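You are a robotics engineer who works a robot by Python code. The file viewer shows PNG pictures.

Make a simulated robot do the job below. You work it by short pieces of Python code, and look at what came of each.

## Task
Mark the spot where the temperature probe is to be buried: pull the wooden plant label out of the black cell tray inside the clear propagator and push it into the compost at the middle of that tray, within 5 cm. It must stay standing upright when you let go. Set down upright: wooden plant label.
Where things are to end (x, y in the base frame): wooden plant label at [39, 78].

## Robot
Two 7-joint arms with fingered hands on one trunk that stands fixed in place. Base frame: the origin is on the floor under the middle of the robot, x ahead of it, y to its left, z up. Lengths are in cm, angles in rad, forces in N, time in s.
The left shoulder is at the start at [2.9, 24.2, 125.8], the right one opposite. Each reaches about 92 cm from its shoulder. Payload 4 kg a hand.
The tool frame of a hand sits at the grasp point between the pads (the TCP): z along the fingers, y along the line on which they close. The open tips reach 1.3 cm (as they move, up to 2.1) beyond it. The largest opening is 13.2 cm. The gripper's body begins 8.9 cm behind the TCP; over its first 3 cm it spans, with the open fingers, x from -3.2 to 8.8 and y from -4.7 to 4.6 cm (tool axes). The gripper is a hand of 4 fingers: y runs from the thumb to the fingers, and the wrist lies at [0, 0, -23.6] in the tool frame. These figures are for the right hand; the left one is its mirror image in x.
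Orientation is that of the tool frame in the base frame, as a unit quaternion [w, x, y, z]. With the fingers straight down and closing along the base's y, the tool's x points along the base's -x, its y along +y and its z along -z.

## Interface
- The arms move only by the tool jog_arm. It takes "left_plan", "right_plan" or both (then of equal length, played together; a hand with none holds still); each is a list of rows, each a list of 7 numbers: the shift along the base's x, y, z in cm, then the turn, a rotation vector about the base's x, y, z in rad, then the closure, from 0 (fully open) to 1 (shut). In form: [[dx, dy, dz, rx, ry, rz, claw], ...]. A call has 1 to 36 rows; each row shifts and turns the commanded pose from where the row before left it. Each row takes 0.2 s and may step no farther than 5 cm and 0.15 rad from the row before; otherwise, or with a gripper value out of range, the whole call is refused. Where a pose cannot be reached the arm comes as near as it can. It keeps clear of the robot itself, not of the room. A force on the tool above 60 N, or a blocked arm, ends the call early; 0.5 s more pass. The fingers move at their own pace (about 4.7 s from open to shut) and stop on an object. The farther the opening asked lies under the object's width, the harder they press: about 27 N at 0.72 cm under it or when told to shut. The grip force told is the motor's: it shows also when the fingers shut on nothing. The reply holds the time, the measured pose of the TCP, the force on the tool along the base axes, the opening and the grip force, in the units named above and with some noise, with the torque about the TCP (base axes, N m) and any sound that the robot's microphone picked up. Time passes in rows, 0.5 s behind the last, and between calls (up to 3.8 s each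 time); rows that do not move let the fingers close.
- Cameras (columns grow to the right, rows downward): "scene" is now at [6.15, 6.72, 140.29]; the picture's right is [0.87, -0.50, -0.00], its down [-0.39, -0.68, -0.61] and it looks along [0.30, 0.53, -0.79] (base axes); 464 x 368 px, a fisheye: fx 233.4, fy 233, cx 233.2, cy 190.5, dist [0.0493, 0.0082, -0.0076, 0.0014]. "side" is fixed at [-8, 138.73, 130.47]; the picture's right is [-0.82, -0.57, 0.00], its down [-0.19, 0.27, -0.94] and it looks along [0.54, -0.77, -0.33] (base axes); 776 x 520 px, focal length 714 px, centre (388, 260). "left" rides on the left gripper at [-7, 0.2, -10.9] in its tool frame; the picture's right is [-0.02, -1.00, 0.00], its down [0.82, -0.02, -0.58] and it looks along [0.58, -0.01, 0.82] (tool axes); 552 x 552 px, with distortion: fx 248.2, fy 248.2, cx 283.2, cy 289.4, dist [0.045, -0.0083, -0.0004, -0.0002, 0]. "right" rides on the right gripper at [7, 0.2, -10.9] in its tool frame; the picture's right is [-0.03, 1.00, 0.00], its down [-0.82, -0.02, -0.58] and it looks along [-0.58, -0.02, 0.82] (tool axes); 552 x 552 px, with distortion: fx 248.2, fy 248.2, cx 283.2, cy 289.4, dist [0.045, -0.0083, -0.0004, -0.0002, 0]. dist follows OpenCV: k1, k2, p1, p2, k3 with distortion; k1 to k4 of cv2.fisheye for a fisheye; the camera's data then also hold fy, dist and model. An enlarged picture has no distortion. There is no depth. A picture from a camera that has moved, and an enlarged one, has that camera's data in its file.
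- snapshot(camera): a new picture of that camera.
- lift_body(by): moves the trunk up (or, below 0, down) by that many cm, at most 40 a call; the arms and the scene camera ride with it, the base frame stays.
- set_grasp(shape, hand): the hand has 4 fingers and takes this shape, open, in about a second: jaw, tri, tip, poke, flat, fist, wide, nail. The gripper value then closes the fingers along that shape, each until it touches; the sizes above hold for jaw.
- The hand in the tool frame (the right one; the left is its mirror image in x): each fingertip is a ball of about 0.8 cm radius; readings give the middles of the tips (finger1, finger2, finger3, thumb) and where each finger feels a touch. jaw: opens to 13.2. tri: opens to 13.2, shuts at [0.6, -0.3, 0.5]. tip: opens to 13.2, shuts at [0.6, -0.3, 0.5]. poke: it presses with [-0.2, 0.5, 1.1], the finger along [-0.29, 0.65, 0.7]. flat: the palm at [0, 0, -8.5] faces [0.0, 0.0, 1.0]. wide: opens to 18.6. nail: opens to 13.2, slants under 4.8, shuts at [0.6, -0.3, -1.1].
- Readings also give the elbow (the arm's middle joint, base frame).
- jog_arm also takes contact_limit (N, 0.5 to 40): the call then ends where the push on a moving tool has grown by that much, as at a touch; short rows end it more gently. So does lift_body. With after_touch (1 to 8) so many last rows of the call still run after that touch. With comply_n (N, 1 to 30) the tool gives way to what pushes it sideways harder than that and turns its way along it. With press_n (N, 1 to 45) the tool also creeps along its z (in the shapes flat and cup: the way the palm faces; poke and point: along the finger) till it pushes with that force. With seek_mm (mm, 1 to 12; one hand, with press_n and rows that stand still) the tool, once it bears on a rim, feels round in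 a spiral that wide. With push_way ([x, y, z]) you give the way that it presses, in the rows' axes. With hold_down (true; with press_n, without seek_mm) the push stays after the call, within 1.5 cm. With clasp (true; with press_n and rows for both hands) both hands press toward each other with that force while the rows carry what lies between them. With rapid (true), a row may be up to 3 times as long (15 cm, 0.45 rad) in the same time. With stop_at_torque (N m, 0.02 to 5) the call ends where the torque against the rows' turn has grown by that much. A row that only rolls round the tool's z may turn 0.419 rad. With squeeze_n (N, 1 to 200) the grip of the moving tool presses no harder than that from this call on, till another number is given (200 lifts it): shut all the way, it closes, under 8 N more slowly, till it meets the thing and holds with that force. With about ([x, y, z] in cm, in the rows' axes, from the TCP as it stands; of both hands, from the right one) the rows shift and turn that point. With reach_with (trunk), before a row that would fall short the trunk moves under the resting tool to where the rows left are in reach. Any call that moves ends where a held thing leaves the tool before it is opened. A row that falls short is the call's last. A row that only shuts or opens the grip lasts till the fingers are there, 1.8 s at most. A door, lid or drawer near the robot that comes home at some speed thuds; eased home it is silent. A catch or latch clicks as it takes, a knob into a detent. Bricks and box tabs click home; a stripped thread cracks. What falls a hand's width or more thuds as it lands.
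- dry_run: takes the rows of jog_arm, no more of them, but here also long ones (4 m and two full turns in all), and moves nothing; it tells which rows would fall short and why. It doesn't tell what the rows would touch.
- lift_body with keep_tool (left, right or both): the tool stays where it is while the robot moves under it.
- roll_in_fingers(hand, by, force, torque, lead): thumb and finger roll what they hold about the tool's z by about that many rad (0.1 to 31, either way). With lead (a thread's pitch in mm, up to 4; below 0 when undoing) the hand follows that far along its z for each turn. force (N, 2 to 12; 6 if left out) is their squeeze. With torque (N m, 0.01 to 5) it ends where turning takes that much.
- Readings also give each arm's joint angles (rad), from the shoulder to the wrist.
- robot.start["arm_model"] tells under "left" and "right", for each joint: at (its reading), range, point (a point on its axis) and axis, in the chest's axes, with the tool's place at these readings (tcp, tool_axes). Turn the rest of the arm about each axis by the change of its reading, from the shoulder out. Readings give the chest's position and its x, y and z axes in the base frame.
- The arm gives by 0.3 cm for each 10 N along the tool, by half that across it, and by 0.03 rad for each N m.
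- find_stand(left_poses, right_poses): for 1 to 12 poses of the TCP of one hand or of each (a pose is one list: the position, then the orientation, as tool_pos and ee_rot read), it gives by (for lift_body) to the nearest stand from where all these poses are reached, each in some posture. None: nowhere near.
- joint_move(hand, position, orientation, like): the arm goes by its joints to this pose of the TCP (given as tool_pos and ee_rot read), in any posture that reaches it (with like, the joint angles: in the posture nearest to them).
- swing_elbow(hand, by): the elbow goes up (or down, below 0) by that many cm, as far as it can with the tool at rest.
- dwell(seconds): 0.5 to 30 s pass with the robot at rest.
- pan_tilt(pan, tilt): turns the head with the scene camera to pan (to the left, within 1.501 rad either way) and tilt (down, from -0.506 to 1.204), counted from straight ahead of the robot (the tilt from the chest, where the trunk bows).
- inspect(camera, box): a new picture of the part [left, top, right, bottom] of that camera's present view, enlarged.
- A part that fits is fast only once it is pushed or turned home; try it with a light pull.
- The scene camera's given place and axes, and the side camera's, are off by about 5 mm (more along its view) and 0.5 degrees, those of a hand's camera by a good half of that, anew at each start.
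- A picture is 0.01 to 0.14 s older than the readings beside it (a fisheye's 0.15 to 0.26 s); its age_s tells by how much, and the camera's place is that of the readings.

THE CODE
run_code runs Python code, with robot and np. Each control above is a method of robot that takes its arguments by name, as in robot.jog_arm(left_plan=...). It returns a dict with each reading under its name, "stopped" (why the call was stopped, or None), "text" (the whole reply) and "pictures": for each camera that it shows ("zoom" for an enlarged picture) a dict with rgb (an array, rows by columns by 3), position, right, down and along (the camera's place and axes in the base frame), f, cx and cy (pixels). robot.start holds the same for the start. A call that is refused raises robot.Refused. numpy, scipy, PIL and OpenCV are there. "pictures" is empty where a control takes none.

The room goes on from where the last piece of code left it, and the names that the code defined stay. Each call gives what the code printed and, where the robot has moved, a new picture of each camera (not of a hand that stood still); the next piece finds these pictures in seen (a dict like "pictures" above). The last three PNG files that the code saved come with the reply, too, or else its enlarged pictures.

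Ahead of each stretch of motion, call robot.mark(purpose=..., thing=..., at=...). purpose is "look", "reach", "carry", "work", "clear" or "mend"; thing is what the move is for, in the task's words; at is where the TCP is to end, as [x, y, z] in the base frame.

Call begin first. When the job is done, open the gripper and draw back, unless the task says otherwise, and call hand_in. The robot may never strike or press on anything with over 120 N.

Request:
begin()

```text
The code runs in /workdir/runs/start0.
time: 0.0
left_tool_pos: [37.71, 51.43, 113.13]
left_ee_rot: [0.0, -0.001, 1.0, -0.001]
left_contact_force: [-0.1, 0.2, 0.6]
left_torque: [-0.01, 0.01, 0.01]
left_gripper_width: 13.19
left_gripper_force: 0.1
left_shape: jaw
left_fingertips: [[-1.83, 7.42, 0.52], [1.84, 7.37, 0.5], [1.75, -7.35, 0.52], [-1.76, -7.36, 0.47]]
left_joint angles: [0.058, 1.787, 0.126, 1.868, 1.822, -1.648, 1.89]
left_elbow: [5.83, 58.79, 133.94]
right_tool_pos: [47.1, 3.14, 113.22]
right_ee_rot: [0.001, -0.001, 1.0, 0.0]
right_contact_force: [0.6, 0.5, -0.3]
right_torque: [-0.02, 0.0, -0.03]
right_gripper_width: 13.19
right_gripper_force: 0.0
right_shape: jaw
right_fingertips: [[1.74, 7.46, 0.48], [-1.78, 7.44, 0.47], [-1.77, -7.43, 0.54], [1.78, -7.41, 0.54]]
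right_joint angles: [1.536, 0.131, -1.161, 1.545, 1.485, -1.97, -0.188]
right_elbow: [38.35, -26.07, 124.31]
trunk travel left (down, up): [-48.4, 27.2]
chest position: [0.89, -0.0, 125.66]
chest axes: [[0.9994, 0.0004, -0.0341], [-0.0004, 1.0, -0.0001], [0.0341, 0.0001, 0.9994]]
head pan, tilt: [1.052, 0.908]
at 0 s; pictures: scene, right, left, side
```

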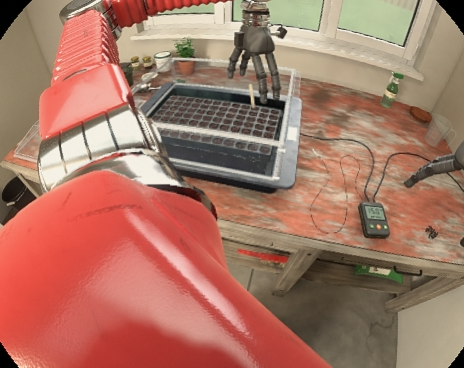

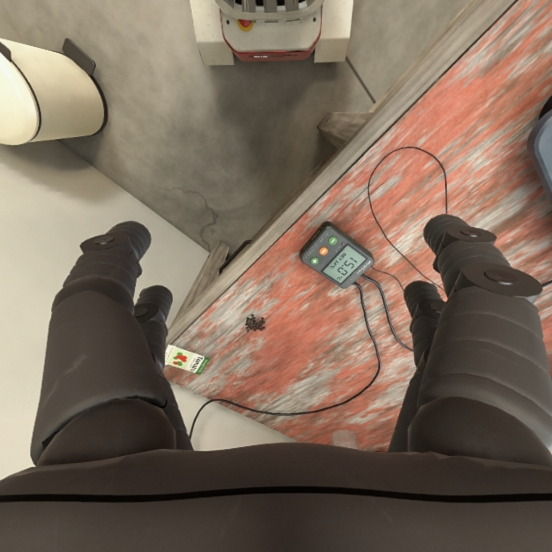

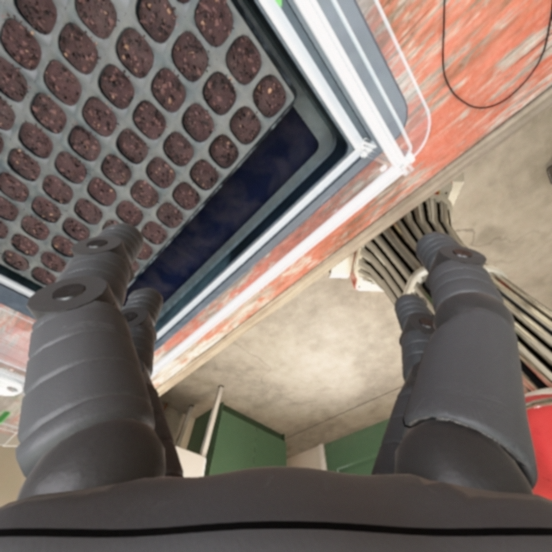

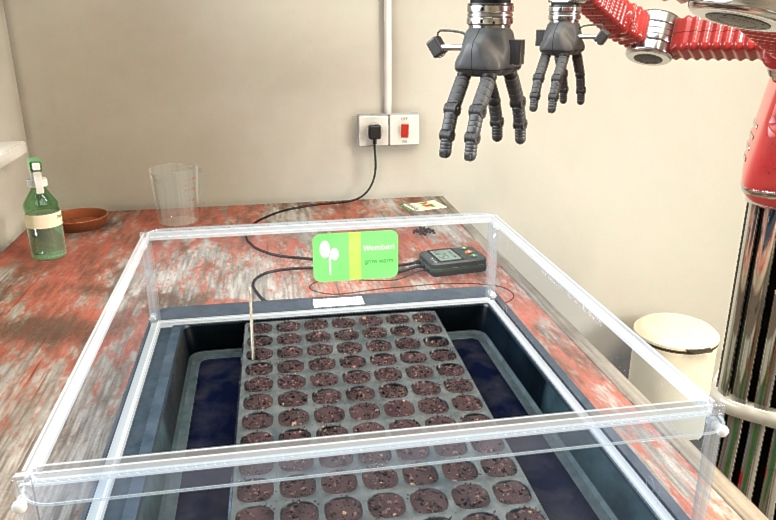

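```python
from PIL import Image
import cv2
S=robot.start
for k,v in S['pictures'].items():
    print(k,{a:b for a,b in v.items() if a!='rgb'})
print(S['arm_model'])
z1=robot.inspect(camera='side',box=[190,260,330,380])
print(z1['text'])
z2=robot.inspect(camera='scene',box=[215,65,295,129])
print(z2['text'])
z3=robot.inspect(camera='scene',box=[120,40,320,200])
for i,z in enumerate([z1,z2,z3]):
    p=z['pictures']['zoom'];print({a:b for a,b in p.items() if a!='rgb'},p['rgb'].shape)
    Image.fromarray(p['rgb']).save(f'z{i+1}.png')
```

```text
scene {'position': array([  6.15,   6.72, 140.29]), 'right': array([ 8.685e-01, -4.957e-01, -6.000e-04]), 'down': array([-0.3913, -0.6848, -0.6148]), 'along': array([ 0.3044,  0.5342, -0.7887]), 'f': 233.4, 'cx': 233.2, 'cy': 190.5, 'fy': 233.0, 'dist': array([ 0.0493,  0.0082, -0.0076,  0.0014]), 'model': 'fisheye', 'age_s': 0.222}
right {'position': array([ 40.09,   3.27, 123.93]), 'right': array([ 0.0229,  0.9997, -0.0026]), 'down': array([ 0.8167, -0.0172,  0.5768]), 'along': array([ 0.5765, -0.0153, -0.8169]), 'f': 248.2, 'cx': 283.2, 'cy': 289.4, 'fy': 248.2, 'dist': array([ 0.045 , -0.0083, -0.0004, -0.0002,  0.    ]), 'model': 'radial', 'age_s': 0.093}
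left {'position': array([ 44.65,  51.57, 124.06]), 'right': array([ 2.730e-02, -9.996e-01, -4.000e-04]), 'down': array([-0.8153, -0.0226,  0.5786]), 'along': array([-0.5784, -0.0154, -0.8156]), 'f': 248.2, 'cx': 283.2, 'cy': 289.4, 'fy': 248.2, 'dist': array([ 0.045 , -0.0083, -0.0004, -0.0002,  0.    ]), 'model': 'radial', 'age_s': 0.102}
side {'position': array([ -8.  , 138.73, 130.47]), 'right': array([-0.8191, -0.5736,  0.    ]), 'down': array([-0.1893,  0.2703, -0.944 ]), 'along': array([ 0.5415, -0.7732, -0.33  ]), 'f': 714.3, 'cx': 388.0, 'cy': 260.0, 'age_s': 0.108}
{'left': {'at': [0.0569, 1.78687, 0.12514, 1.86768, 1.82143, -1.64689, 1.88932], 'range': [[-1.15192, 2.96706], [-0.40143, 2.56563], [-2.56563, 2.56563], [0.03491, 2.51327], [-2.86234, 2.86234], [-2.00713, 2.00713], [-3.00197, 3.00197]], 'point': [[1.9, 17.03, 0.15], [1.9, 24.23, 0.15], [1.77, 34.59, 2.42], [4.5, 58.69, 8.27], [15.21, 58.29, 10.2], [36.16, 51.38, 12.6], [36.35, 51.38, 7.11]], 'axis': [[0.0, -1.0, -0.0001], [0.9983, 0.0, 0.0576], [0.0124, -0.9767, -0.2141], [0.1804, 0.2128, -0.9603], [-0.9441, 0.3114, -0.1084], [-0.3121, -0.95, -0.0109], [-0.0342, -0.0003, 0.9994]], 'slides': [False, False, False, False, False, False, False], 'tcp': [36.97, 51.38, -11.02], 'tool_axes': [[-0.9994, -0.001, -0.0342], [-0.001, 1.0, 0.0002], [0.0342, 0.0003, -0.9994]]}, 'right': {'at': [1.53519, 0.13038, -1.15977, 1.54514, 1.48545, -1.96995, -0.18832], 'range': [[-1.15192, 2.96706], [-0.40143, 2.56563], [-2.56563, 2.56563], [0.03491, 2.51327], [-2.86234, 2.86234], [-2.00713, 2.00713], [-3.00197, 3.00197]], 'point': [[1.9, -17.05, 0.15], [1.9, -24.25, 0.15], [12.41, -25.63, -0.22], [37.35, -26.04, 0.14], [42.05, -17.06, 4.12], [45.57, 3.04, 12.87], [45.75, 3.04, 7.37]], 'axis': [[0.0, -1.0, -0.0001], [-0.0349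, 0.0001, -0.9994], [0.9909, -0.1299, -0.0346], [-0.0199, -0.3962, 0.918], [0.1584, 0.9053, 0.3941], [0.9819, -0.1864, 0.0336], [0.0342, -0.0001, -0.9994]], 'slides': [False, False, False, False, False, False, False], 'tcp': [46.37, 3.03, -10.75], 'tool_axes': [[-0.9994, -0.0007, -0.0342], [-0.0007, 1.0, -0.0001], [0.0342, -0.0001, -0.9994]]}}
4.33 times; it has an f, cx and cy of its own
5.23 times; it has an f, cx and cy of its own
{'position': array([ -8.  , 138.73, 130.47]), 'right': array([-0.8191, -0.5736,  0.    ]), 'down': array([-0.1893,  0.2703, -0.944 ]), 'along': array([ 0.5415, -0.7732, -0.33  ]), 'f': 3095.5, 'cx': 942.7, 'cy': -0.0, 'age_s': 0.108} (520, 776, 3)
{'position': array([  6.15,   6.72, 140.29]), 'right': array([ 8.685e-01, -4.957e-01, -6.000e-04]), 'down': array([-0.3913, -0.6848, -0.6148]), 'along': array([ 0.3044,  0.5342, -0.7887]), 'f': 1220.8, 'cx': 103.5, 'cy': 762.9, 'age_s': 0.222} (464, 464, 3)
{'position': array([  6.15,   6.72, 140.29]), 'right': array([ 8.685e-01, -4.957e-01, -6.000e-04]), 'down': array([-0.3913, -0.6848, -0.6148]), 'along': array([ 0.3044,  0.5342, -0.7887]), 'f': 446.0, 'cx': 266.4, 'cy': 399.5, 'age_s': 0.222} (464, 464, 3)
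at 0 s; pictures: z1.png, z2.png, z3.png
```

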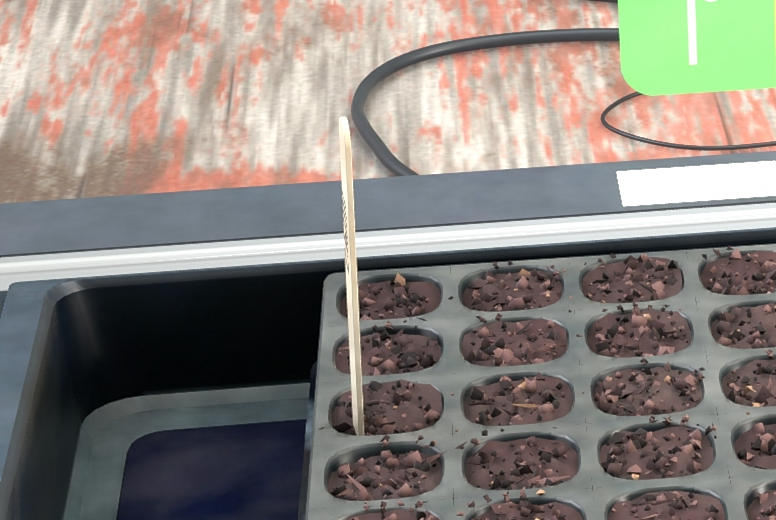

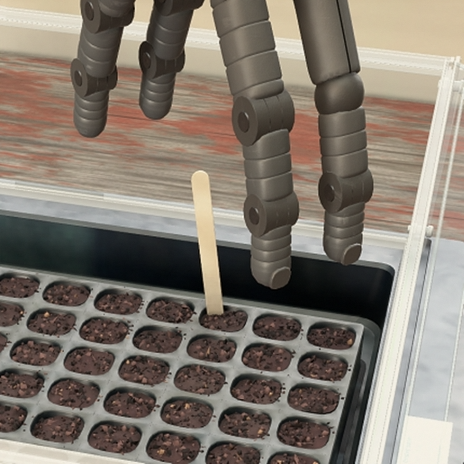

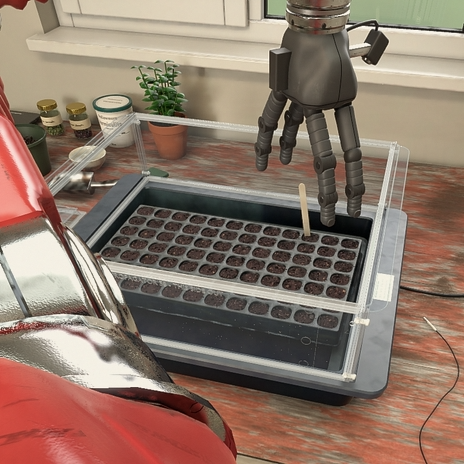

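```python
def ray(p,u,v):
    x=(u-p['cx'])/p['f']; y=(v-p['cy'])/p.get('fy',p['f'])
    if 'dist' in p:
        K=np.array([[p['f'],0,p['cx']],[0,p.get('fy',p['f']),p['cy']],[0,0,1.]])
        pt=np.array([[[u,v]]],float)
        if p['model']=='fisheye': x,y=cv2.fisheye.undistortPoints(pt,K,np.array(p['dist']))[0,0]
        else: x,y=cv2.undistortPoints(pt,K,np.array(p['dist']))[0,0]
    d=np.array(p['right'])*x+np.array(p['down'])*y+np.array(p['along'])
    return np.array(p['position'],float),d/np.linalg.norm(d)
def tri(*rs):
    A=np.zeros((3,3));b=np.zeros(3)
    for o,d in rs:
        M=np.eye(3)-np.outer(d,d);A+=M;b+=M@o
    X=np.linalg.solve(A,b)
    return X,[round(float(np.linalg.norm(np.cross(X-o,d))),2) for o,d in rs]
def atz(r,z):
    o,d=r;return o+d*(z-o[2])/d[2]
def proj(p,X):
    q=np.array(X,float)-p['position'];c=np.array([q@p['right'],q@p['down'],q@p['along']])
    K=np.array([[p['f'],0,p['cx']],[0,p.get('fy',p['f']),p['cy']],[0,0,1.]])
    if 'dist' in p:
        if p['model']=='fisheye': return cv2.fisheye.projectPoints(c.reshape(1,1,3),np.zeros(3),np.zeros(3),K,np.array(p['dist']))[0][0,0]
        return cv2.projectPoints(c.reshape(1,1,3),np.zeros(3),np.zeros(3),K,np.array(p['dist']))[0][0,0]
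    return (K@c/c[2])[:2]
np.set_printoptions(precision=2,suppress=True)
Z1,Z2,Z3=[z['pictures']['zoom'] for z in (z1,z2,z3)]
P=S['pictures']
print('top',tri(ray(Z1,344,117),ray(Z2,199.5,170)))
print('base',tri(ray(Z1,359,434),ray(Z2,215,314)))
print('tray back right',tri(ray(Z1,325,273),ray(Z2,364,323)))
print('tray front right',tri(ray(P['side'],436,311),ray(Z3,341,333),ray(P['left'],295,98)))
print('rim back right',tri(ray(P['side'],147,233),ray(Z3,397,144)))
print('rim front right',tri(ray(P['side'],495,216),ray(Z3,361,309),ray(P['left'],408,160)))
print('rim back left',tri(ray(P['side'],22,478),ray(Z3,134,114)))
a=robot.inspect(camera='side',box=[200,280,560,520]);Image.fromarray(a['pictures']['zoom']['rgb']).save('a.png')
b=robot.inspect(camera='scene',box=[145,80,295,170]);Image.fromarray(b['pictures']['zoom']['rgb']).resize((928,928),Image.LANCZOS).save('b.png')
A=a['pictures']['zoom'];B=b['pictures']['zoom']
c=robot.inspect(camera='left',box=[0,0,320,320]);C=c['pictures']['zoom'];Image.fromarray(C['rgb']).resize((1104,1104),Image.LANCZOS).save('c.png')
```

```text
top (array([55.35, 79.21, 97.22]), [0.17, 0.17])
base (array([56.88, 78.09, 85.9 ]), [0.2, 0.2])
tray back right (array([65.85, 70.73, 86.34]), [0.19, 0.19])
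tray front right (array([45.55, 49.91, 85.9 ]), [0.47, 0.21, 0.37])
rim back right (array([ 77.32,  77.83, 100.3 ]), [0.26, 0.26])
rim front right (array([ 40.73,  40.83, 100.01]), [0.55, 0.35, 0.69])
rim back left (array([ 36.01, 119.43, 100.46]), [0.08, 0.08])
at 0 s; pictures: a.png, b.png, c.png
```

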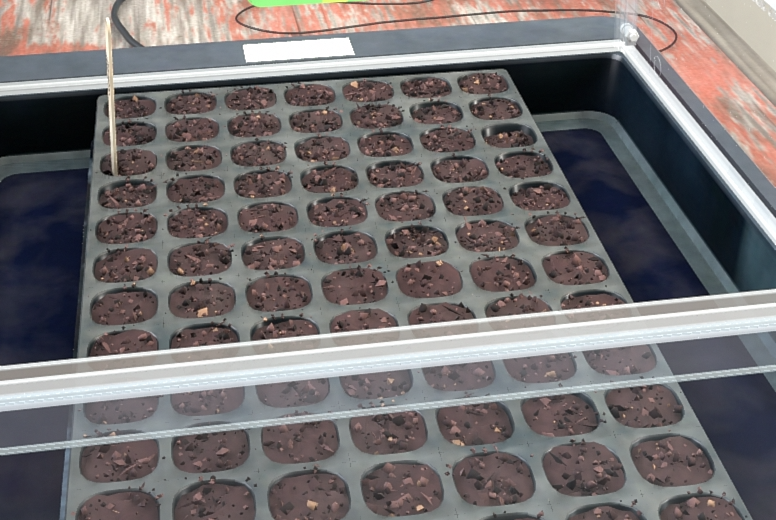

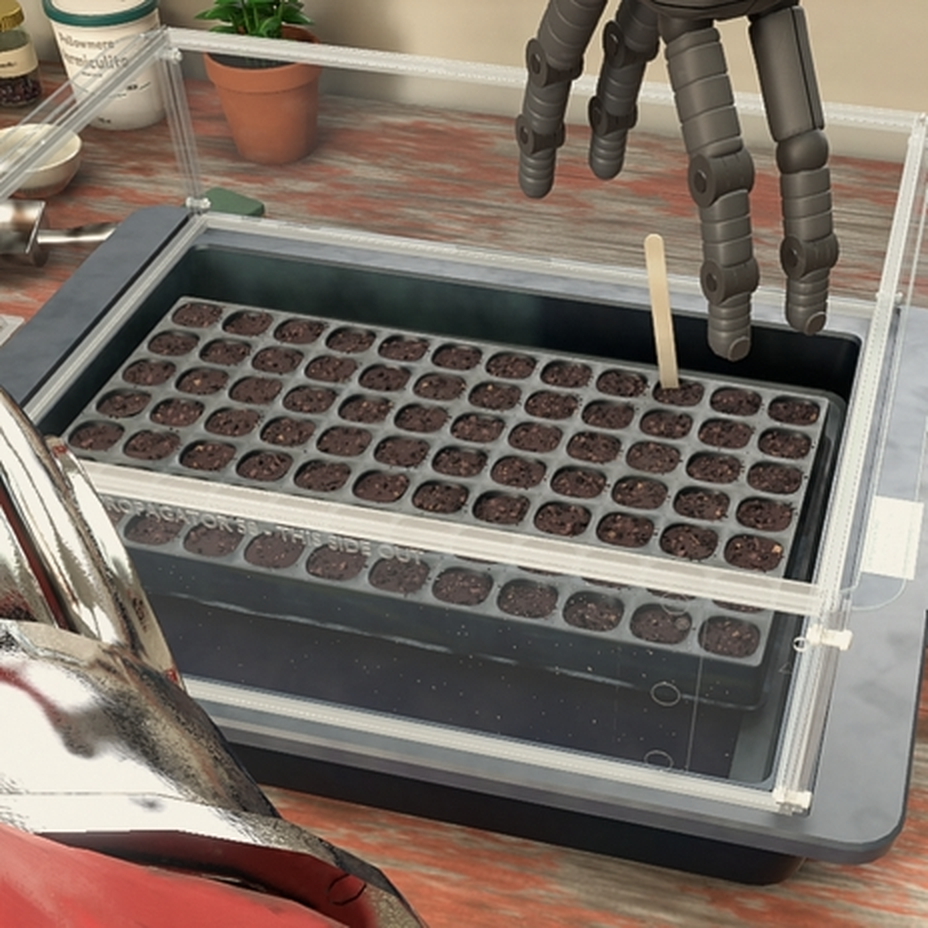

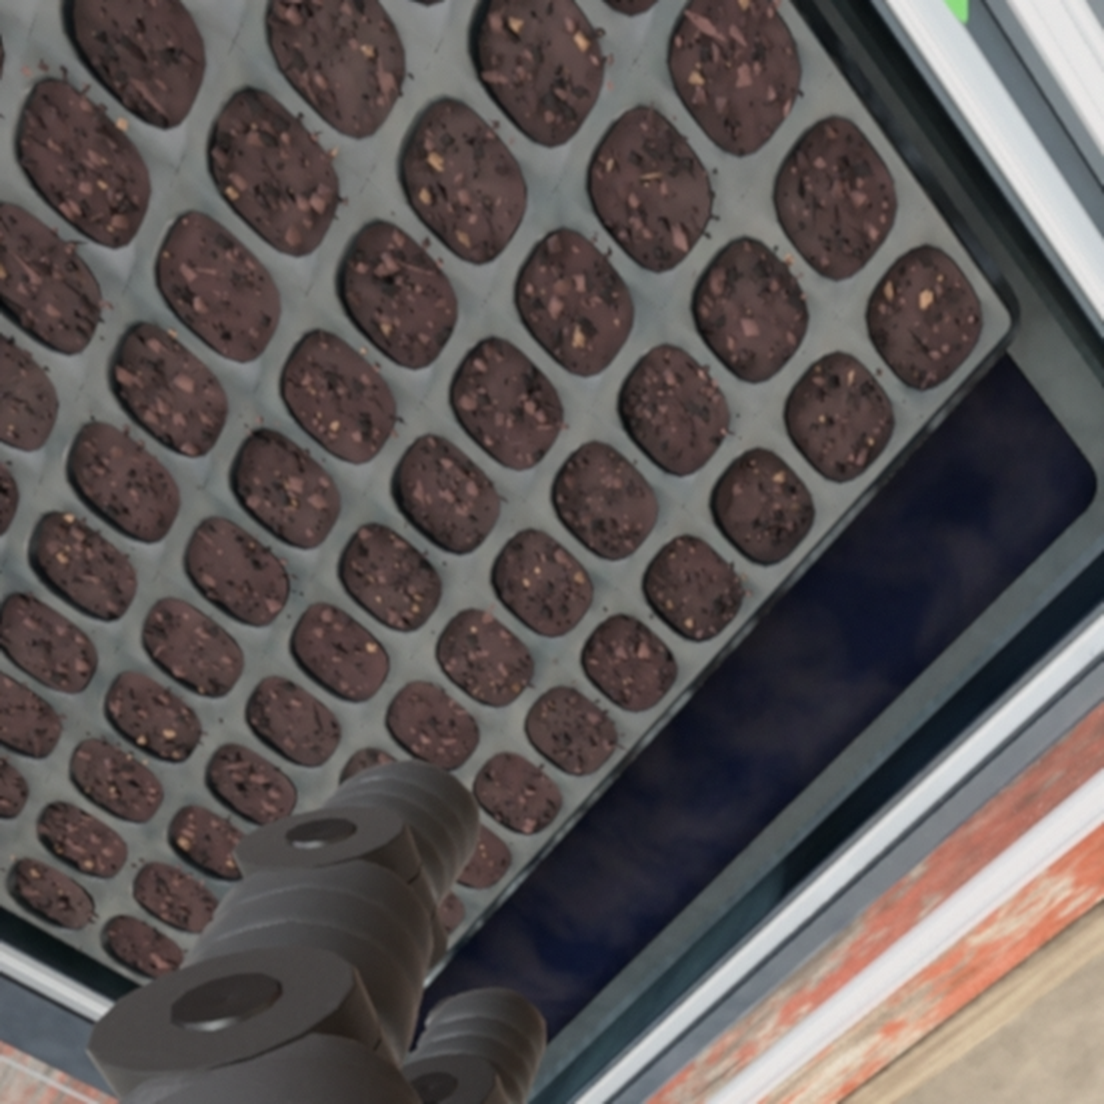

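```python
def rect(p,z,c=(39,78),ang=np.radians(45.5),W=60,H=40,s=15):
    n=np.array([np.cos(ang),np.sin(ang)]);t=np.array([np.sin(ang),-np.cos(ang)])
    uu,vv=np.meshgrid((np.arange(W*s)-W*s/2)/s,-(np.arange(H*s)-H*s/2)/s)
    X=np.stack([c[0]+uu*t[0]+vv*n[0],c[1]+uu*t[1]+vv*n[1],np.full_like(uu,z)],-1)-p['position']
    d=X@p['along'];u=X@p['right']/d*p['f']+p['cx'];v=X@p['down']/d*p['f']+p['cy']
    im=cv2.remap(p['rgb'],u.astype('f4'),v.astype('f4'),cv2.INTER_CUBIC)
    cv2.drawMarker(im,(W*s//2,H*s//2),(0,255,0),cv2.MARKER_CROSS,20,1)
    return im
Image.fromarray(np.vstack([rect(A,86.1),rect(B,86.1)])).save('a.png')
l1=robot.inspect(camera='side',box=[205,280,300,367]);L1=l1['pictures']['zoom']
l2=robot.inspect(camera='scene',box=[228,72,276,118]);L2=l2['pictures']['zoom']
print(l1['text'],l2['text'],L1['rgb'].shape,L2['rgb'].shape)
for L in (L1,L2): print(proj(L,[55.35,79.21,97.22]),proj(L,[56.88,78.09,85.9]))
Image.fromarray(L1['rgb']).resize((1552,1040),Image.BICUBIC).save('b.png')
Image.fromarray(L2['rgb']).resize((928,928),Image.BICUBIC).save('c.png')
```

```text
5.98 times; it has an f, cx and cy of its own 7.42 times; it has an f, cx and cy of its own (520, 776, 3) (464, 464, 3)
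[367.84  35.18] [387.48 472.04]
[214.   151.51] [235.65 355.76]
at 0 s; pictures: a.png, b.png, c.png
```

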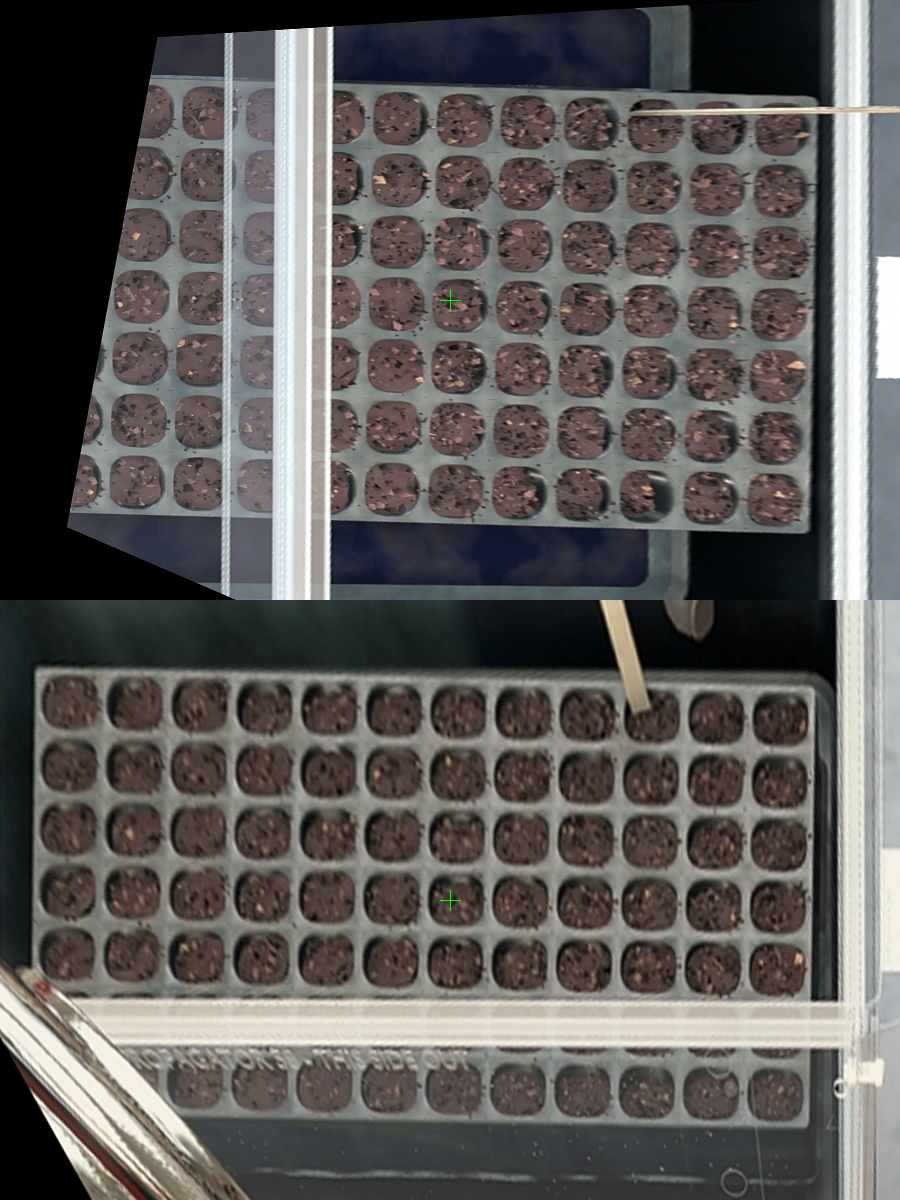

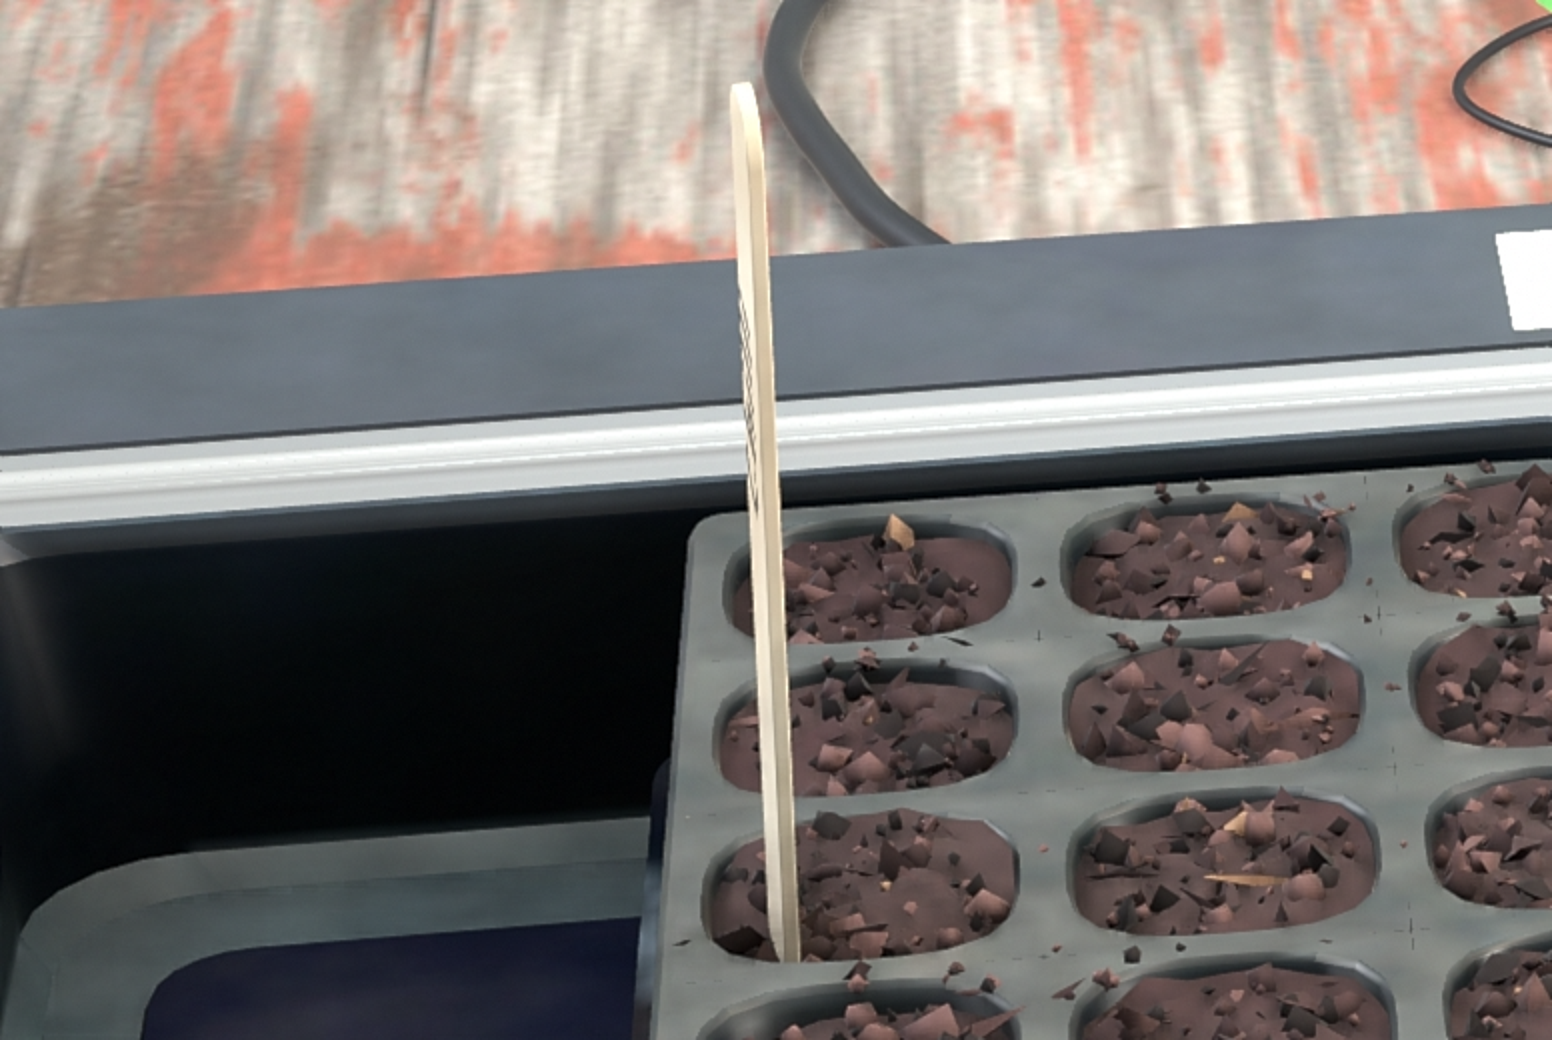

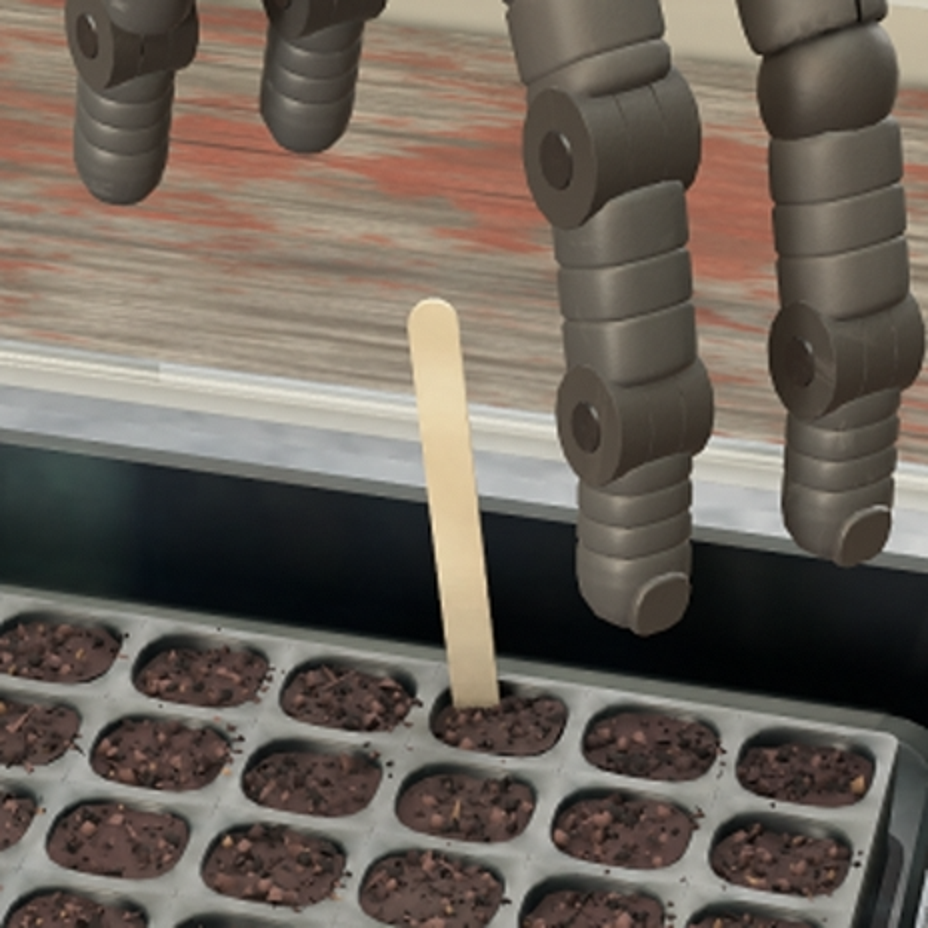

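```python
from scipy.spatial.transform import Rotation as Rot
top,_=tri(ray(L1,742/2,83/2),ray(L2,432/2,298/2));print(top,_)
base,_=tri(ray(L1,784/2,945/2),ray(L2,476/2,707/2));print(base,_)
ax=(top-base)/np.linalg.norm(top-base);print(ax,np.degrees(np.arccos(ax[2])))
def frame(zdir,yaw):
    z=np.array(zdir,float);z/=np.linalg.norm(z)
    y=np.array([np.cos(yaw),np.sin(yaw),0]);y-=z*(y@z);y/=np.linalg.norm(y)
    return np.column_stack([np.cross(y,z),y,z])
def quat(R):
    q=Rot.from_matrix(R).as_quat();return [float(q[3]),*map(float,q[:3])]
def mat(q): return Rot.from_quat([q[1],q[2],q[3],q[0]]).as_matrix()
Rg=frame(-ax,np.radians(55));print(Rg)
pin=np.array([-0.6,-0.3,0.5])
G=top-2*ax-Rg@pin;print(G)
Rv=frame([0,0,-1],np.radians(55))
T=np.array([39.2,77.6,95])-Rv@pin
poses=[[*map(float,G),*quat(Rg)],[*map(float,G+8*ax),*quat(Rg)],[*map(float,T),*quat(Rv)],[*map(float,T+[0,0,8]),*quat(Rv)]]
print(robot.find_stand(left_poses=poses)['text'])
for p in poses: print(robot.find_stand(left_poses=[p])['text'])
p0=np.array(S['left_tool_pos']);R0=mat(S['left_ee_rot'])
def row(pa,Ra,pb,Rb,c): return [*map(float,pb-pa),*map(float,Rot.from_matrix(Rb@Ra.T).as_rotvec()),c]
print(robot.dry_run(left_plan=[row(p0,R0,G+8*ax,Rg,0.5),row(G+8*ax,Rg,G,Rg,0.5)])['text'])
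print(robot.dry_run(left_plan=[row(p0,R0,T+[0,0,8],Rv,0.5),row(T+[0,0,8],Rv,T,Rv,0.5)])['text'])
```

```text
[55.39 79.19 97.2 ] [0.15, 0.15]
[56.91 78.01 85.95] [0.12, 0.12]
[-0.13  0.1   0.99] 9.735077937079856
[[-0.81  0.57  0.13]
 [ 0.57  0.82 -0.1 ]
 [-0.17 -0.01 -0.99]]
[55.28 79.62 95.61]
by: None
by: None
by: None
by: -10.0
by: None
left hand would fall short: row 1, 2 (row 1: joint 1 at its end (1 is at the shoulder); short by 8.2 cm and 0.14 rad; no clear posture reaches the last pose from here; with reach_with the robot looks for a place from which the rows are in reach)
left fingertips at the last pose, as now bent (base frame): [[60.9, 84.6, 95.6], [58.0, 86.6, 95.0], [49.5, 74.5, 95.1], [52.4, 72.5, 95.7]]
every row is in reach
left fingertips at the last pose, as now bent (base frame): [[44.4, 83.2, 95.2], [41.5, 85.2, 95.2], [33.0, 73.1, 95.2], [35.9, 71.1, 95.2]]
at 0 s; pictures: scene, side
```

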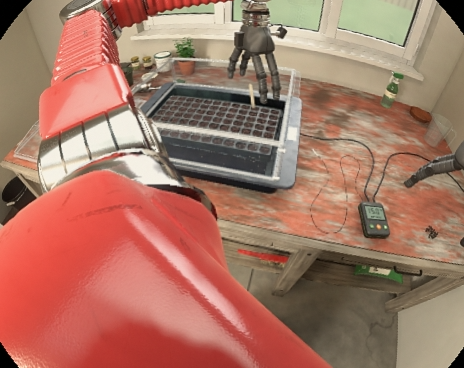

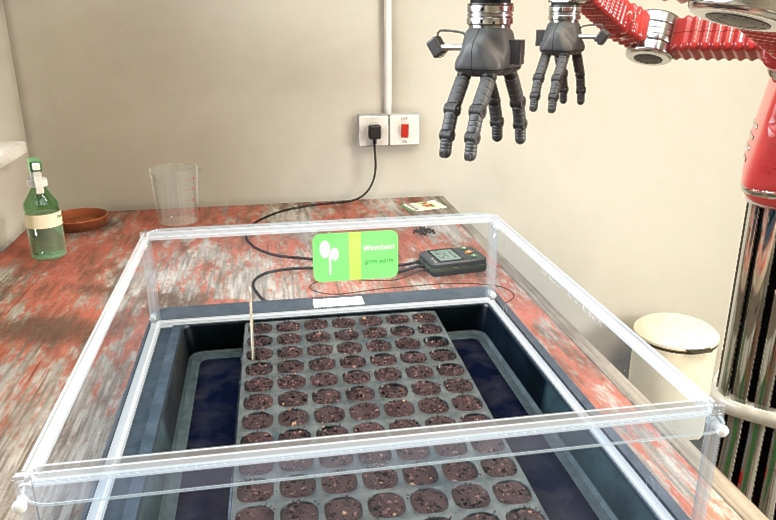

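```python
m=Rg[:,1].copy()
def Rt(al,be=0): # lean of fingers outward by al, about label normal by be
    return Rg@Rot.from_rotvec([0,np.radians(be),0]).as_matrix()@Rot.from_rotvec([-np.radians(al),0,0]).as_matrix()
sh=np.array([2.8,24.2,125.75])
for be in (0,-15):
  for al in (16,19,22,25,28,32):
    R=Rt(al,be);g=top-1.5*ax-R@pin
    pre=g+6*ax-2*m
    w=g-23.6*R[:,2]
    t=robot.dry_run(left_plan=[row(p0,R0,pre,R,0.5),row(pre,R,g,R,0.5)])['text'].split('\n')[0]
    print(be,al,R[:,2],round(np.linalg.norm(w-sh),1),t,'|',robot.find_stand(left_poses=[[*map(float,g),*quat(R)]])['text'])
Rd=frame([0,0,-1],np.pi/2)
for z in (95,85,75,60):
    print(z,[(x,robot.find_stand(left_poses=[[x,24,z,*quat(Rd)]])['text']) for x in (66,69,72,75,80,85)])
```

```text
0 16 [ 0.29  0.13 -0.95] 69.8 left hand would fall short: row 2 (row 2: joint 1, 5 at its end (1 is at the shoulder); short by 5.9 cm and 0.0 rad; the last pose is in reach with the trunk moved by -10.0 cm; with reach_with the robot looks for a place from which the rows are in reach) | by: None
0 19 [ 0.31  0.17 -0.93] 68.6 left hand would fall short: row 2 (row 2: joint 1, 5 at its end (1 is at the shoulder); short by 3.9 cm and 0.0 rad; another posture of the arm reaches the last pose; with reach_with the robot looks for a place from which the rows are in reach) | by: None
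0 22 [ 0.34  0.21 -0.92] 67.5 left hand would fall short: row 2 (row 2: joint 1, 5 at its end (1 is at the shoulder); short by 2.2 cm and 0.0 rad; another posture of the arm reaches the last pose; with reach_with the robot looks for a place from which the rows are in reach) | by: None
0 25 [ 0.36  0.25 -0.9 ] 66.4 left hand would fall short: row 2 (row 2: joint 1, 5 at its end (1 is at the shoulder); short by 0.9 cm and 0.0 rad; another posture of the arm reaches the last pose; with reach_with the robot looks for a place from which the rows are in reach) | by: -20.0
0 28 [ 0.39  0.29 -0.87] 65.4 every row is in reach | by: -10.0
0 32 [ 0.42  0.35 -0.84] 64.1 every row is in reach | by: -10.0
-15 16 [ 0.48 -0.01 -0.88] 69.6 left hand would fall short: row 2 (row 2: joint 1, 5 at its end (1 is at the shoulder); short by 5.9 cm and 0.0 rad; the last pose is in reach with the trunk moved by -10.0 cm; with reach_with the robot looks for a place from which the rows are in reach) | by: None
-15 19 [ 0.51  0.03 -0.86] 68.5 left hand would fall short: row 2 (row 2: joint 1, 5 at its end (1 is at the shoulder); short by 4.1 cm and 0.0 rad; another posture of the arm reaches the last pose; with reach_with the robot looks for a place from which the rows are in reach) | by: None
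-15 22 [ 0.53  0.08 -0.85] 67.4 left hand would fall short: row 2 (row 2: joint 1, 5 at its end (1 is at the shoulder); short by 2.5 cm and 0.0 rad; another posture of the arm reaches the last pose; with reach_with the robot looks for a place from which the rows are in reach) | by: None
-15 25 [ 0.55  0.12 -0.83] 66.3 left hand would fall short: row 2 (row 2: joint 1, 5 at its end (1 is at the shoulder); short by 1.2 cm and 0.0 rad; another posture of the arm reaches the last pose; with reach_with the robot looks for a place from which the rows are in reach) | by: -10.0
-15 28 [ 0.57  0.17 -0.81] 65.2 every row is in reach | by: -10.0
-15 32 [ 0.59  0.22 -0.77] 63.9 every row is in reach | by: -20.0
95 [(66, 'by: -20.0'), (69, 'by: -20.0'), (72, 'by: None'), (75, 'by: None'), (80, 'by: None'), (85, 'by: None')]
85 [(66, 'by: -30.0'), (69, 'by: -30.0'), (72, 'by: -30.0'), (75, 'by: None'), (80, 'by: None'), (85, 'by: None')]
75 [(66, 'by: -40.0'), (69, 'by: -40.0'), (72, 'by: -40.0'), (75, 'by: -40.0'), (80, 'by: None'), (85, 'by: None')]
60 [(66, 'by: -40.0'), (69, 'by: -40.0'), (72, 'by: -40.0'), (75, 'by: -40.0'), (80, 'by: None'), (85, 'by: None')]
at 0 s; pictures: scene, side
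```

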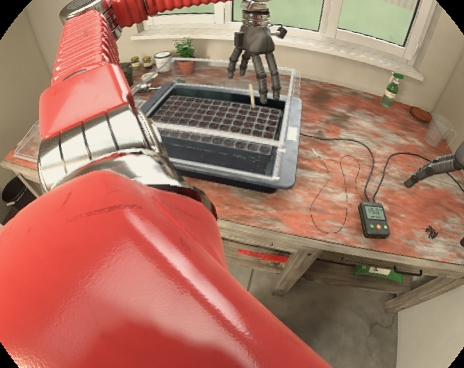

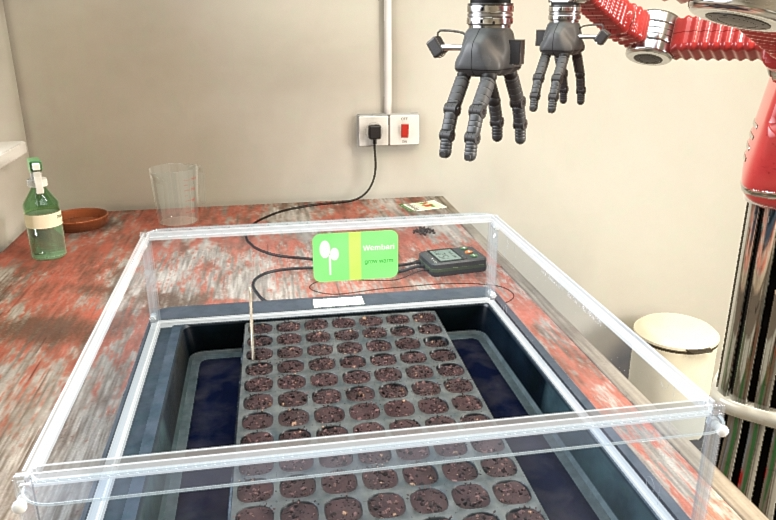

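```python
for al in (4,8,10,12,14):
    R=Rt(al,0);g=top-1.5*ax-R@pin
    pre=g+6*ax-2*m
    w=g-23.6*R[:,2]
    t=robot.dry_run(left_plan=[row(p0,R0,pre,R,0.5),row(pre,R,g,R,0.5)])['text'].split('\n')[0]
    print(al,round(np.linalg.norm(w-sh),1),t)
AM=S['arm_model']['left']
def fk(q,cp=np.array(S['chest position']),ca=np.array(S['chest axes']).T):
    R=np.eye(3);t=np.zeros(3);pts=[]
    for i in range(7):
        p=np.array(AM['point'][i]);a=np.array(AM['axis'][i])
        pts.append(cp+ca@(R@p+t))
        Ri=Rot.from_rotvec(a*(q[i]-AM['at'][i])).as_matrix()
        t=t+R@(p-Ri@p);R=R@Ri
    return cp+ca@(R@np.array(AM['tcp'])+t),ca@R@np.array(AM['tool_axes']).T,np.array(pts)
q=np.array(S['left_joint angles']);print(fk(q))
for e in (0.035,0.1,0.2,0.3,0.4,0.5,0.6,0.8):
    qq=q.copy();qq[3]=e;pts=fk(qq)[2];print(e,np.linalg.norm(pts[5]-pts[1]))
print('table',tri(ray(P['scene'],431,232),ray(P['right'],255,323),ray(P['side'],424,231)))
```

```text
4 74.6 left hand would fall short: row 1, 2 (row 1: joint 1, 5 at its end (1 is at the shoulder); short by 4.9 cm and 0.087 rad; no clear posture reaches the last pose from here; it does with the tool turned by [0.419, -0.297, 0.087] rad about the base axes; with reach_with the robot looks for a place from which the rows are in reach)
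8 73.0 left hand would fall short: row 1, 2 (row 1: joint 1 at its end (1 is at the shoulder); short by 3.5 cm and 0.07 rad; no clear posture reaches the last pose from here; it does with the tool turned by [0.419, -0.297, 0.087] rad about the base axes; with reach_with the robot looks for a place from which the rows are in reach)
10 72.2 left hand would fall short: row 1, 2 (row 1: joint 1, 5 at its end (1 is at the shoulder); short by 2.5 cm and 0.052 rad; no clear posture reaches the last pose from here; it does with the tool turned by [0.419, -0.297, 0.087] rad about the base axes; with reach_with the robot looks for a place from which the rows are in reach)
12 71.4 left hand would fall short: row 1, 2 (row 1: joint 1 at its end (1 is at the shoulder); short by 1.8 cm and 0.035 rad; no clear posture reaches the last pose from here; it does with the tool turned by [0.419, -0.297, 0.087] rad about the base axes; with reach_with the robot looks for a place from which the rows are in reach)
14 70.6 left hand would fall short: row 1, 2 (row 1: joint 1 at its end (1 is at the shoulder); short by 0.9 cm and 0.017 rad; no clear posture reaches the last pose from here; it does with the tool turned by [0.419, -0.297, 0.087] rad about the base axes; with reach_with the robot looks for a place from which the rows are in reach)
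(array([ 37.44,  51.38, 113.45]), array([[-1., -0.,  0.],
       [-0.,  1.,  0.],
       [-0.,  0., -1.]]), array([[  2.79,  17.03, 125.74],
       [  2.78,  24.23, 125.74],
       [  2.73,  34.59, 128.02],
       [  5.64,  58.69, 133.78],
       [ 16.4 ,  58.29, 135.36],
       [ 37.42,  51.38, 137.08],
       [ 37.42,  51.38, 131.59]]))
0.035 68.09720433543534
0.1 68.22298222732582
0.2 68.27598556154943
0.3 68.15860007656809
0.4 67.87112075971878
0.5 67.41426991961852
0.6 66.78919547203833
0.8 65.04107817247198
table (array([81.39, -4.13, 79.42]), [0.59, 0.51, 0.25])
at 0 s; pictures: scene, side
```

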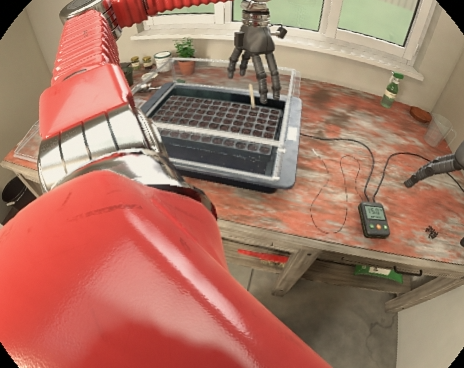

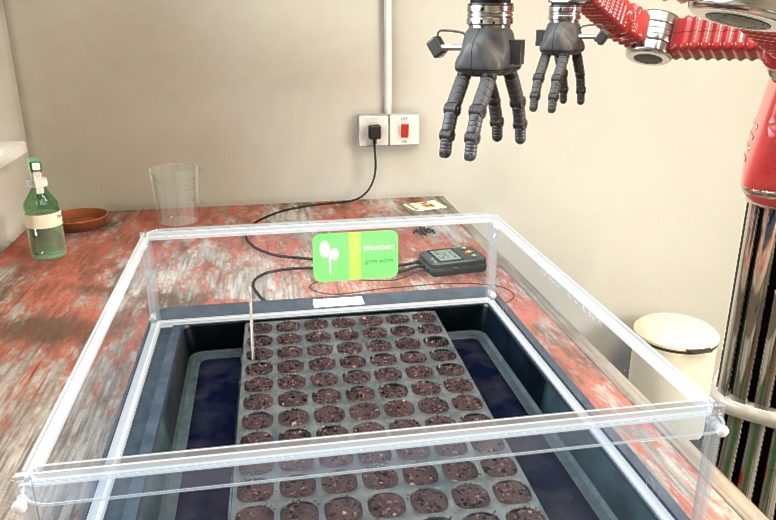

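```python
def path(pa,Ra,pb,Rb,c,n,bulge=None):
    s=np.linspace(0,1,n+1);s=3*s**2-2*s**3
    rv=Rot.from_matrix(Rb@Ra.T).as_rotvec()
    pts=np.array([pa+(pb-pa)*k+(0 if bulge is None else np.array(bulge)*4*k*(1-k)) for k in s])
    return [[*map(float,pts[i+1]-pts[i]),*map(float,rv*(s[i+1]-s[i])),float(c)] for i in range(n)]
R1=Rt(20,0)
g1=top-1.7*ax-R1@pin
for back in (1,2,3):
    h=g1+5*ax-back*m+[0,0,12]
    print(h,robot.dry_run(left_plan=path(p0,R0,h,R1,0.72,16))['text'])
robot.mark(purpose='reach',thing='wooden plant label',at=[float(v) for v in g1])
r=robot.set_grasp(shape='tip',hand='left');print(r['text'])
```

```text
[ 53.87  79.21 112.92] every row is in reach
left fingertips at the last pose, as now bent (base frame): [[59.0, 84.2, 115.4], [56.1, 86.2, 114.8], [48.7, 74.3, 109.9], [51.7, 72.3, 110.5]]
[ 53.3   78.39 112.93] every row is in reach
left fingertips at the last pose, as now bent (base frame): [[58.4, 83.4, 115.4], [55.5, 85.4, 114.8], [48.2, 73.5, 109.9], [51.1, 71.5, 110.5]]
[ 52.72  77.57 112.93] every row is in reach
left fingertips at the last pose, as now bent (base frame): [[57.9, 82.5, 115.4], [54.9, 84.6, 114.8], [47.6, 72.7, 109.9], [50.5, 70.7, 110.5]]
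time: 0.9
left_tool_pos: [37.75, 51.43, 113.16]
left_ee_rot: [-0.001, -0.001, 1.0, -0.001]
left_contact_force: [0.2, -0.2, -0.5]
left_torque: [0.02, -0.01, -0.03]
left_gripper_width: 13.19
left_gripper_force: 0.1
left_shape: tip
left_fingertips: [[-1.83, 7.42, 0.52], [1.84, 7.37, 0.5], [1.75, -7.35, 0.52], [-1.76, -7.36, 0.47]]
left_joint angles: [0.051, 1.791, 0.129, 1.866, 1.824, -1.644, 1.888]
left_elbow: [5.72, 58.72, 134.04]
right_tool_pos: [47.07, 3.04, 113.16]
right_ee_rot: [0.0, -0.001, 1.0, 0.0]
right_contact_force: [-0.6, 0.0, 0.0]
right_torque: [-0.02, -0.03, -0.02]
right_gripper_width: 13.19
right_gripper_force: 0.1
right_shape: jaw
right_fingertips: [[1.74, 7.46, 0.48], [-1.78, 7.44, 0.47], [-1.77, -7.43, 0.54], [1.78, -7.41, 0.54]]
right_joint angles: [1.534, 0.129, -1.161, 1.543, 1.485, -1.969, -0.188]
right_elbow: [38.35, -26.07, 124.31]
trunk travel left (down, up): [-48.4, 27.2]
chest position: [0.89, -0.0, 125.66]
chest axes: [[0.9994, 0.0004, -0.0341], [-0.0004, 1.0, -0.0001], [0.0341, 0.0001, 0.9994]]
head pan, tilt: [1.052, 0.908]
at 1 s; pictures: scene, side
```

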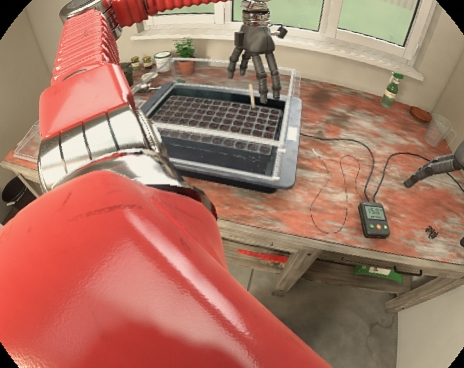

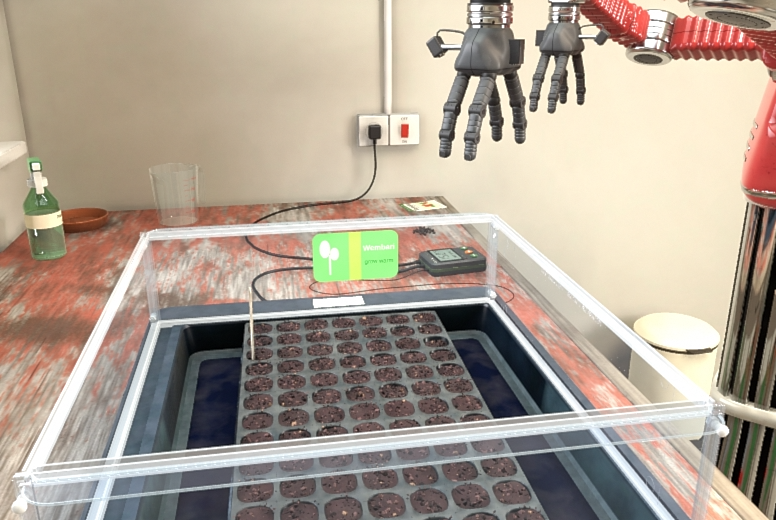

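```python
def show(r):
    for k in ('time','stopped','left_tool_pos','left_ee_rot','left_contact_force','left_torque','left_gripper_width','left_gripper_force','left_fingertips','left_joint angles','left_elbow','chest position'):
        print(k,r.get(k))
    for l in r['text'].split('\n'):
        if not l.startswith(('right_','time','left_tool_pos','left_ee_rot','left_contact_force:','left_torque','left_gripper','left_fingertips','left_joint','left_elbow','chest','head','left_shape')): print('>',l)
h=g1+5*ax-1.0*m+[0,0,12]
pc=np.array(r['left_tool_pos'])
r=robot.jog_arm(left_plan=path(p0,R0,h,R1,0.72,16));show(r)
cmd_p,cmd_R=h.copy(),R1.copy()
```

```text
time 5.4
stopped None
left_tool_pos [53.61, 79.08, 112.96]
left_ee_rot [0.129, 0.283, 0.941, 0.137]
left_contact_force [0.4, -0.2, -0.3]
left_torque [0.02, 0.04, 0.0]
left_gripper_width 3.58
left_gripper_force 0.0
left_fingertips [[-1.76, 2.66, 0.5], [1.82, 2.54, 0.45], [1.87, -2.68, 0.55], [-1.79, -2.56, 0.66]]
left_joint angles [-0.99, 2.112, 0.599, 0.546, 2.166, -1.187, 0.358]
left_elbow [21.1, 53.9, 133.96]
chest position [0.91, -0.0, 125.66]
> left joints allow a turn about the tool's z of: [3.316, -2.618]
> trunk travel left (down, up): [-48.4, 27.2]
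at 5 s; pictures: scene, left, side
```

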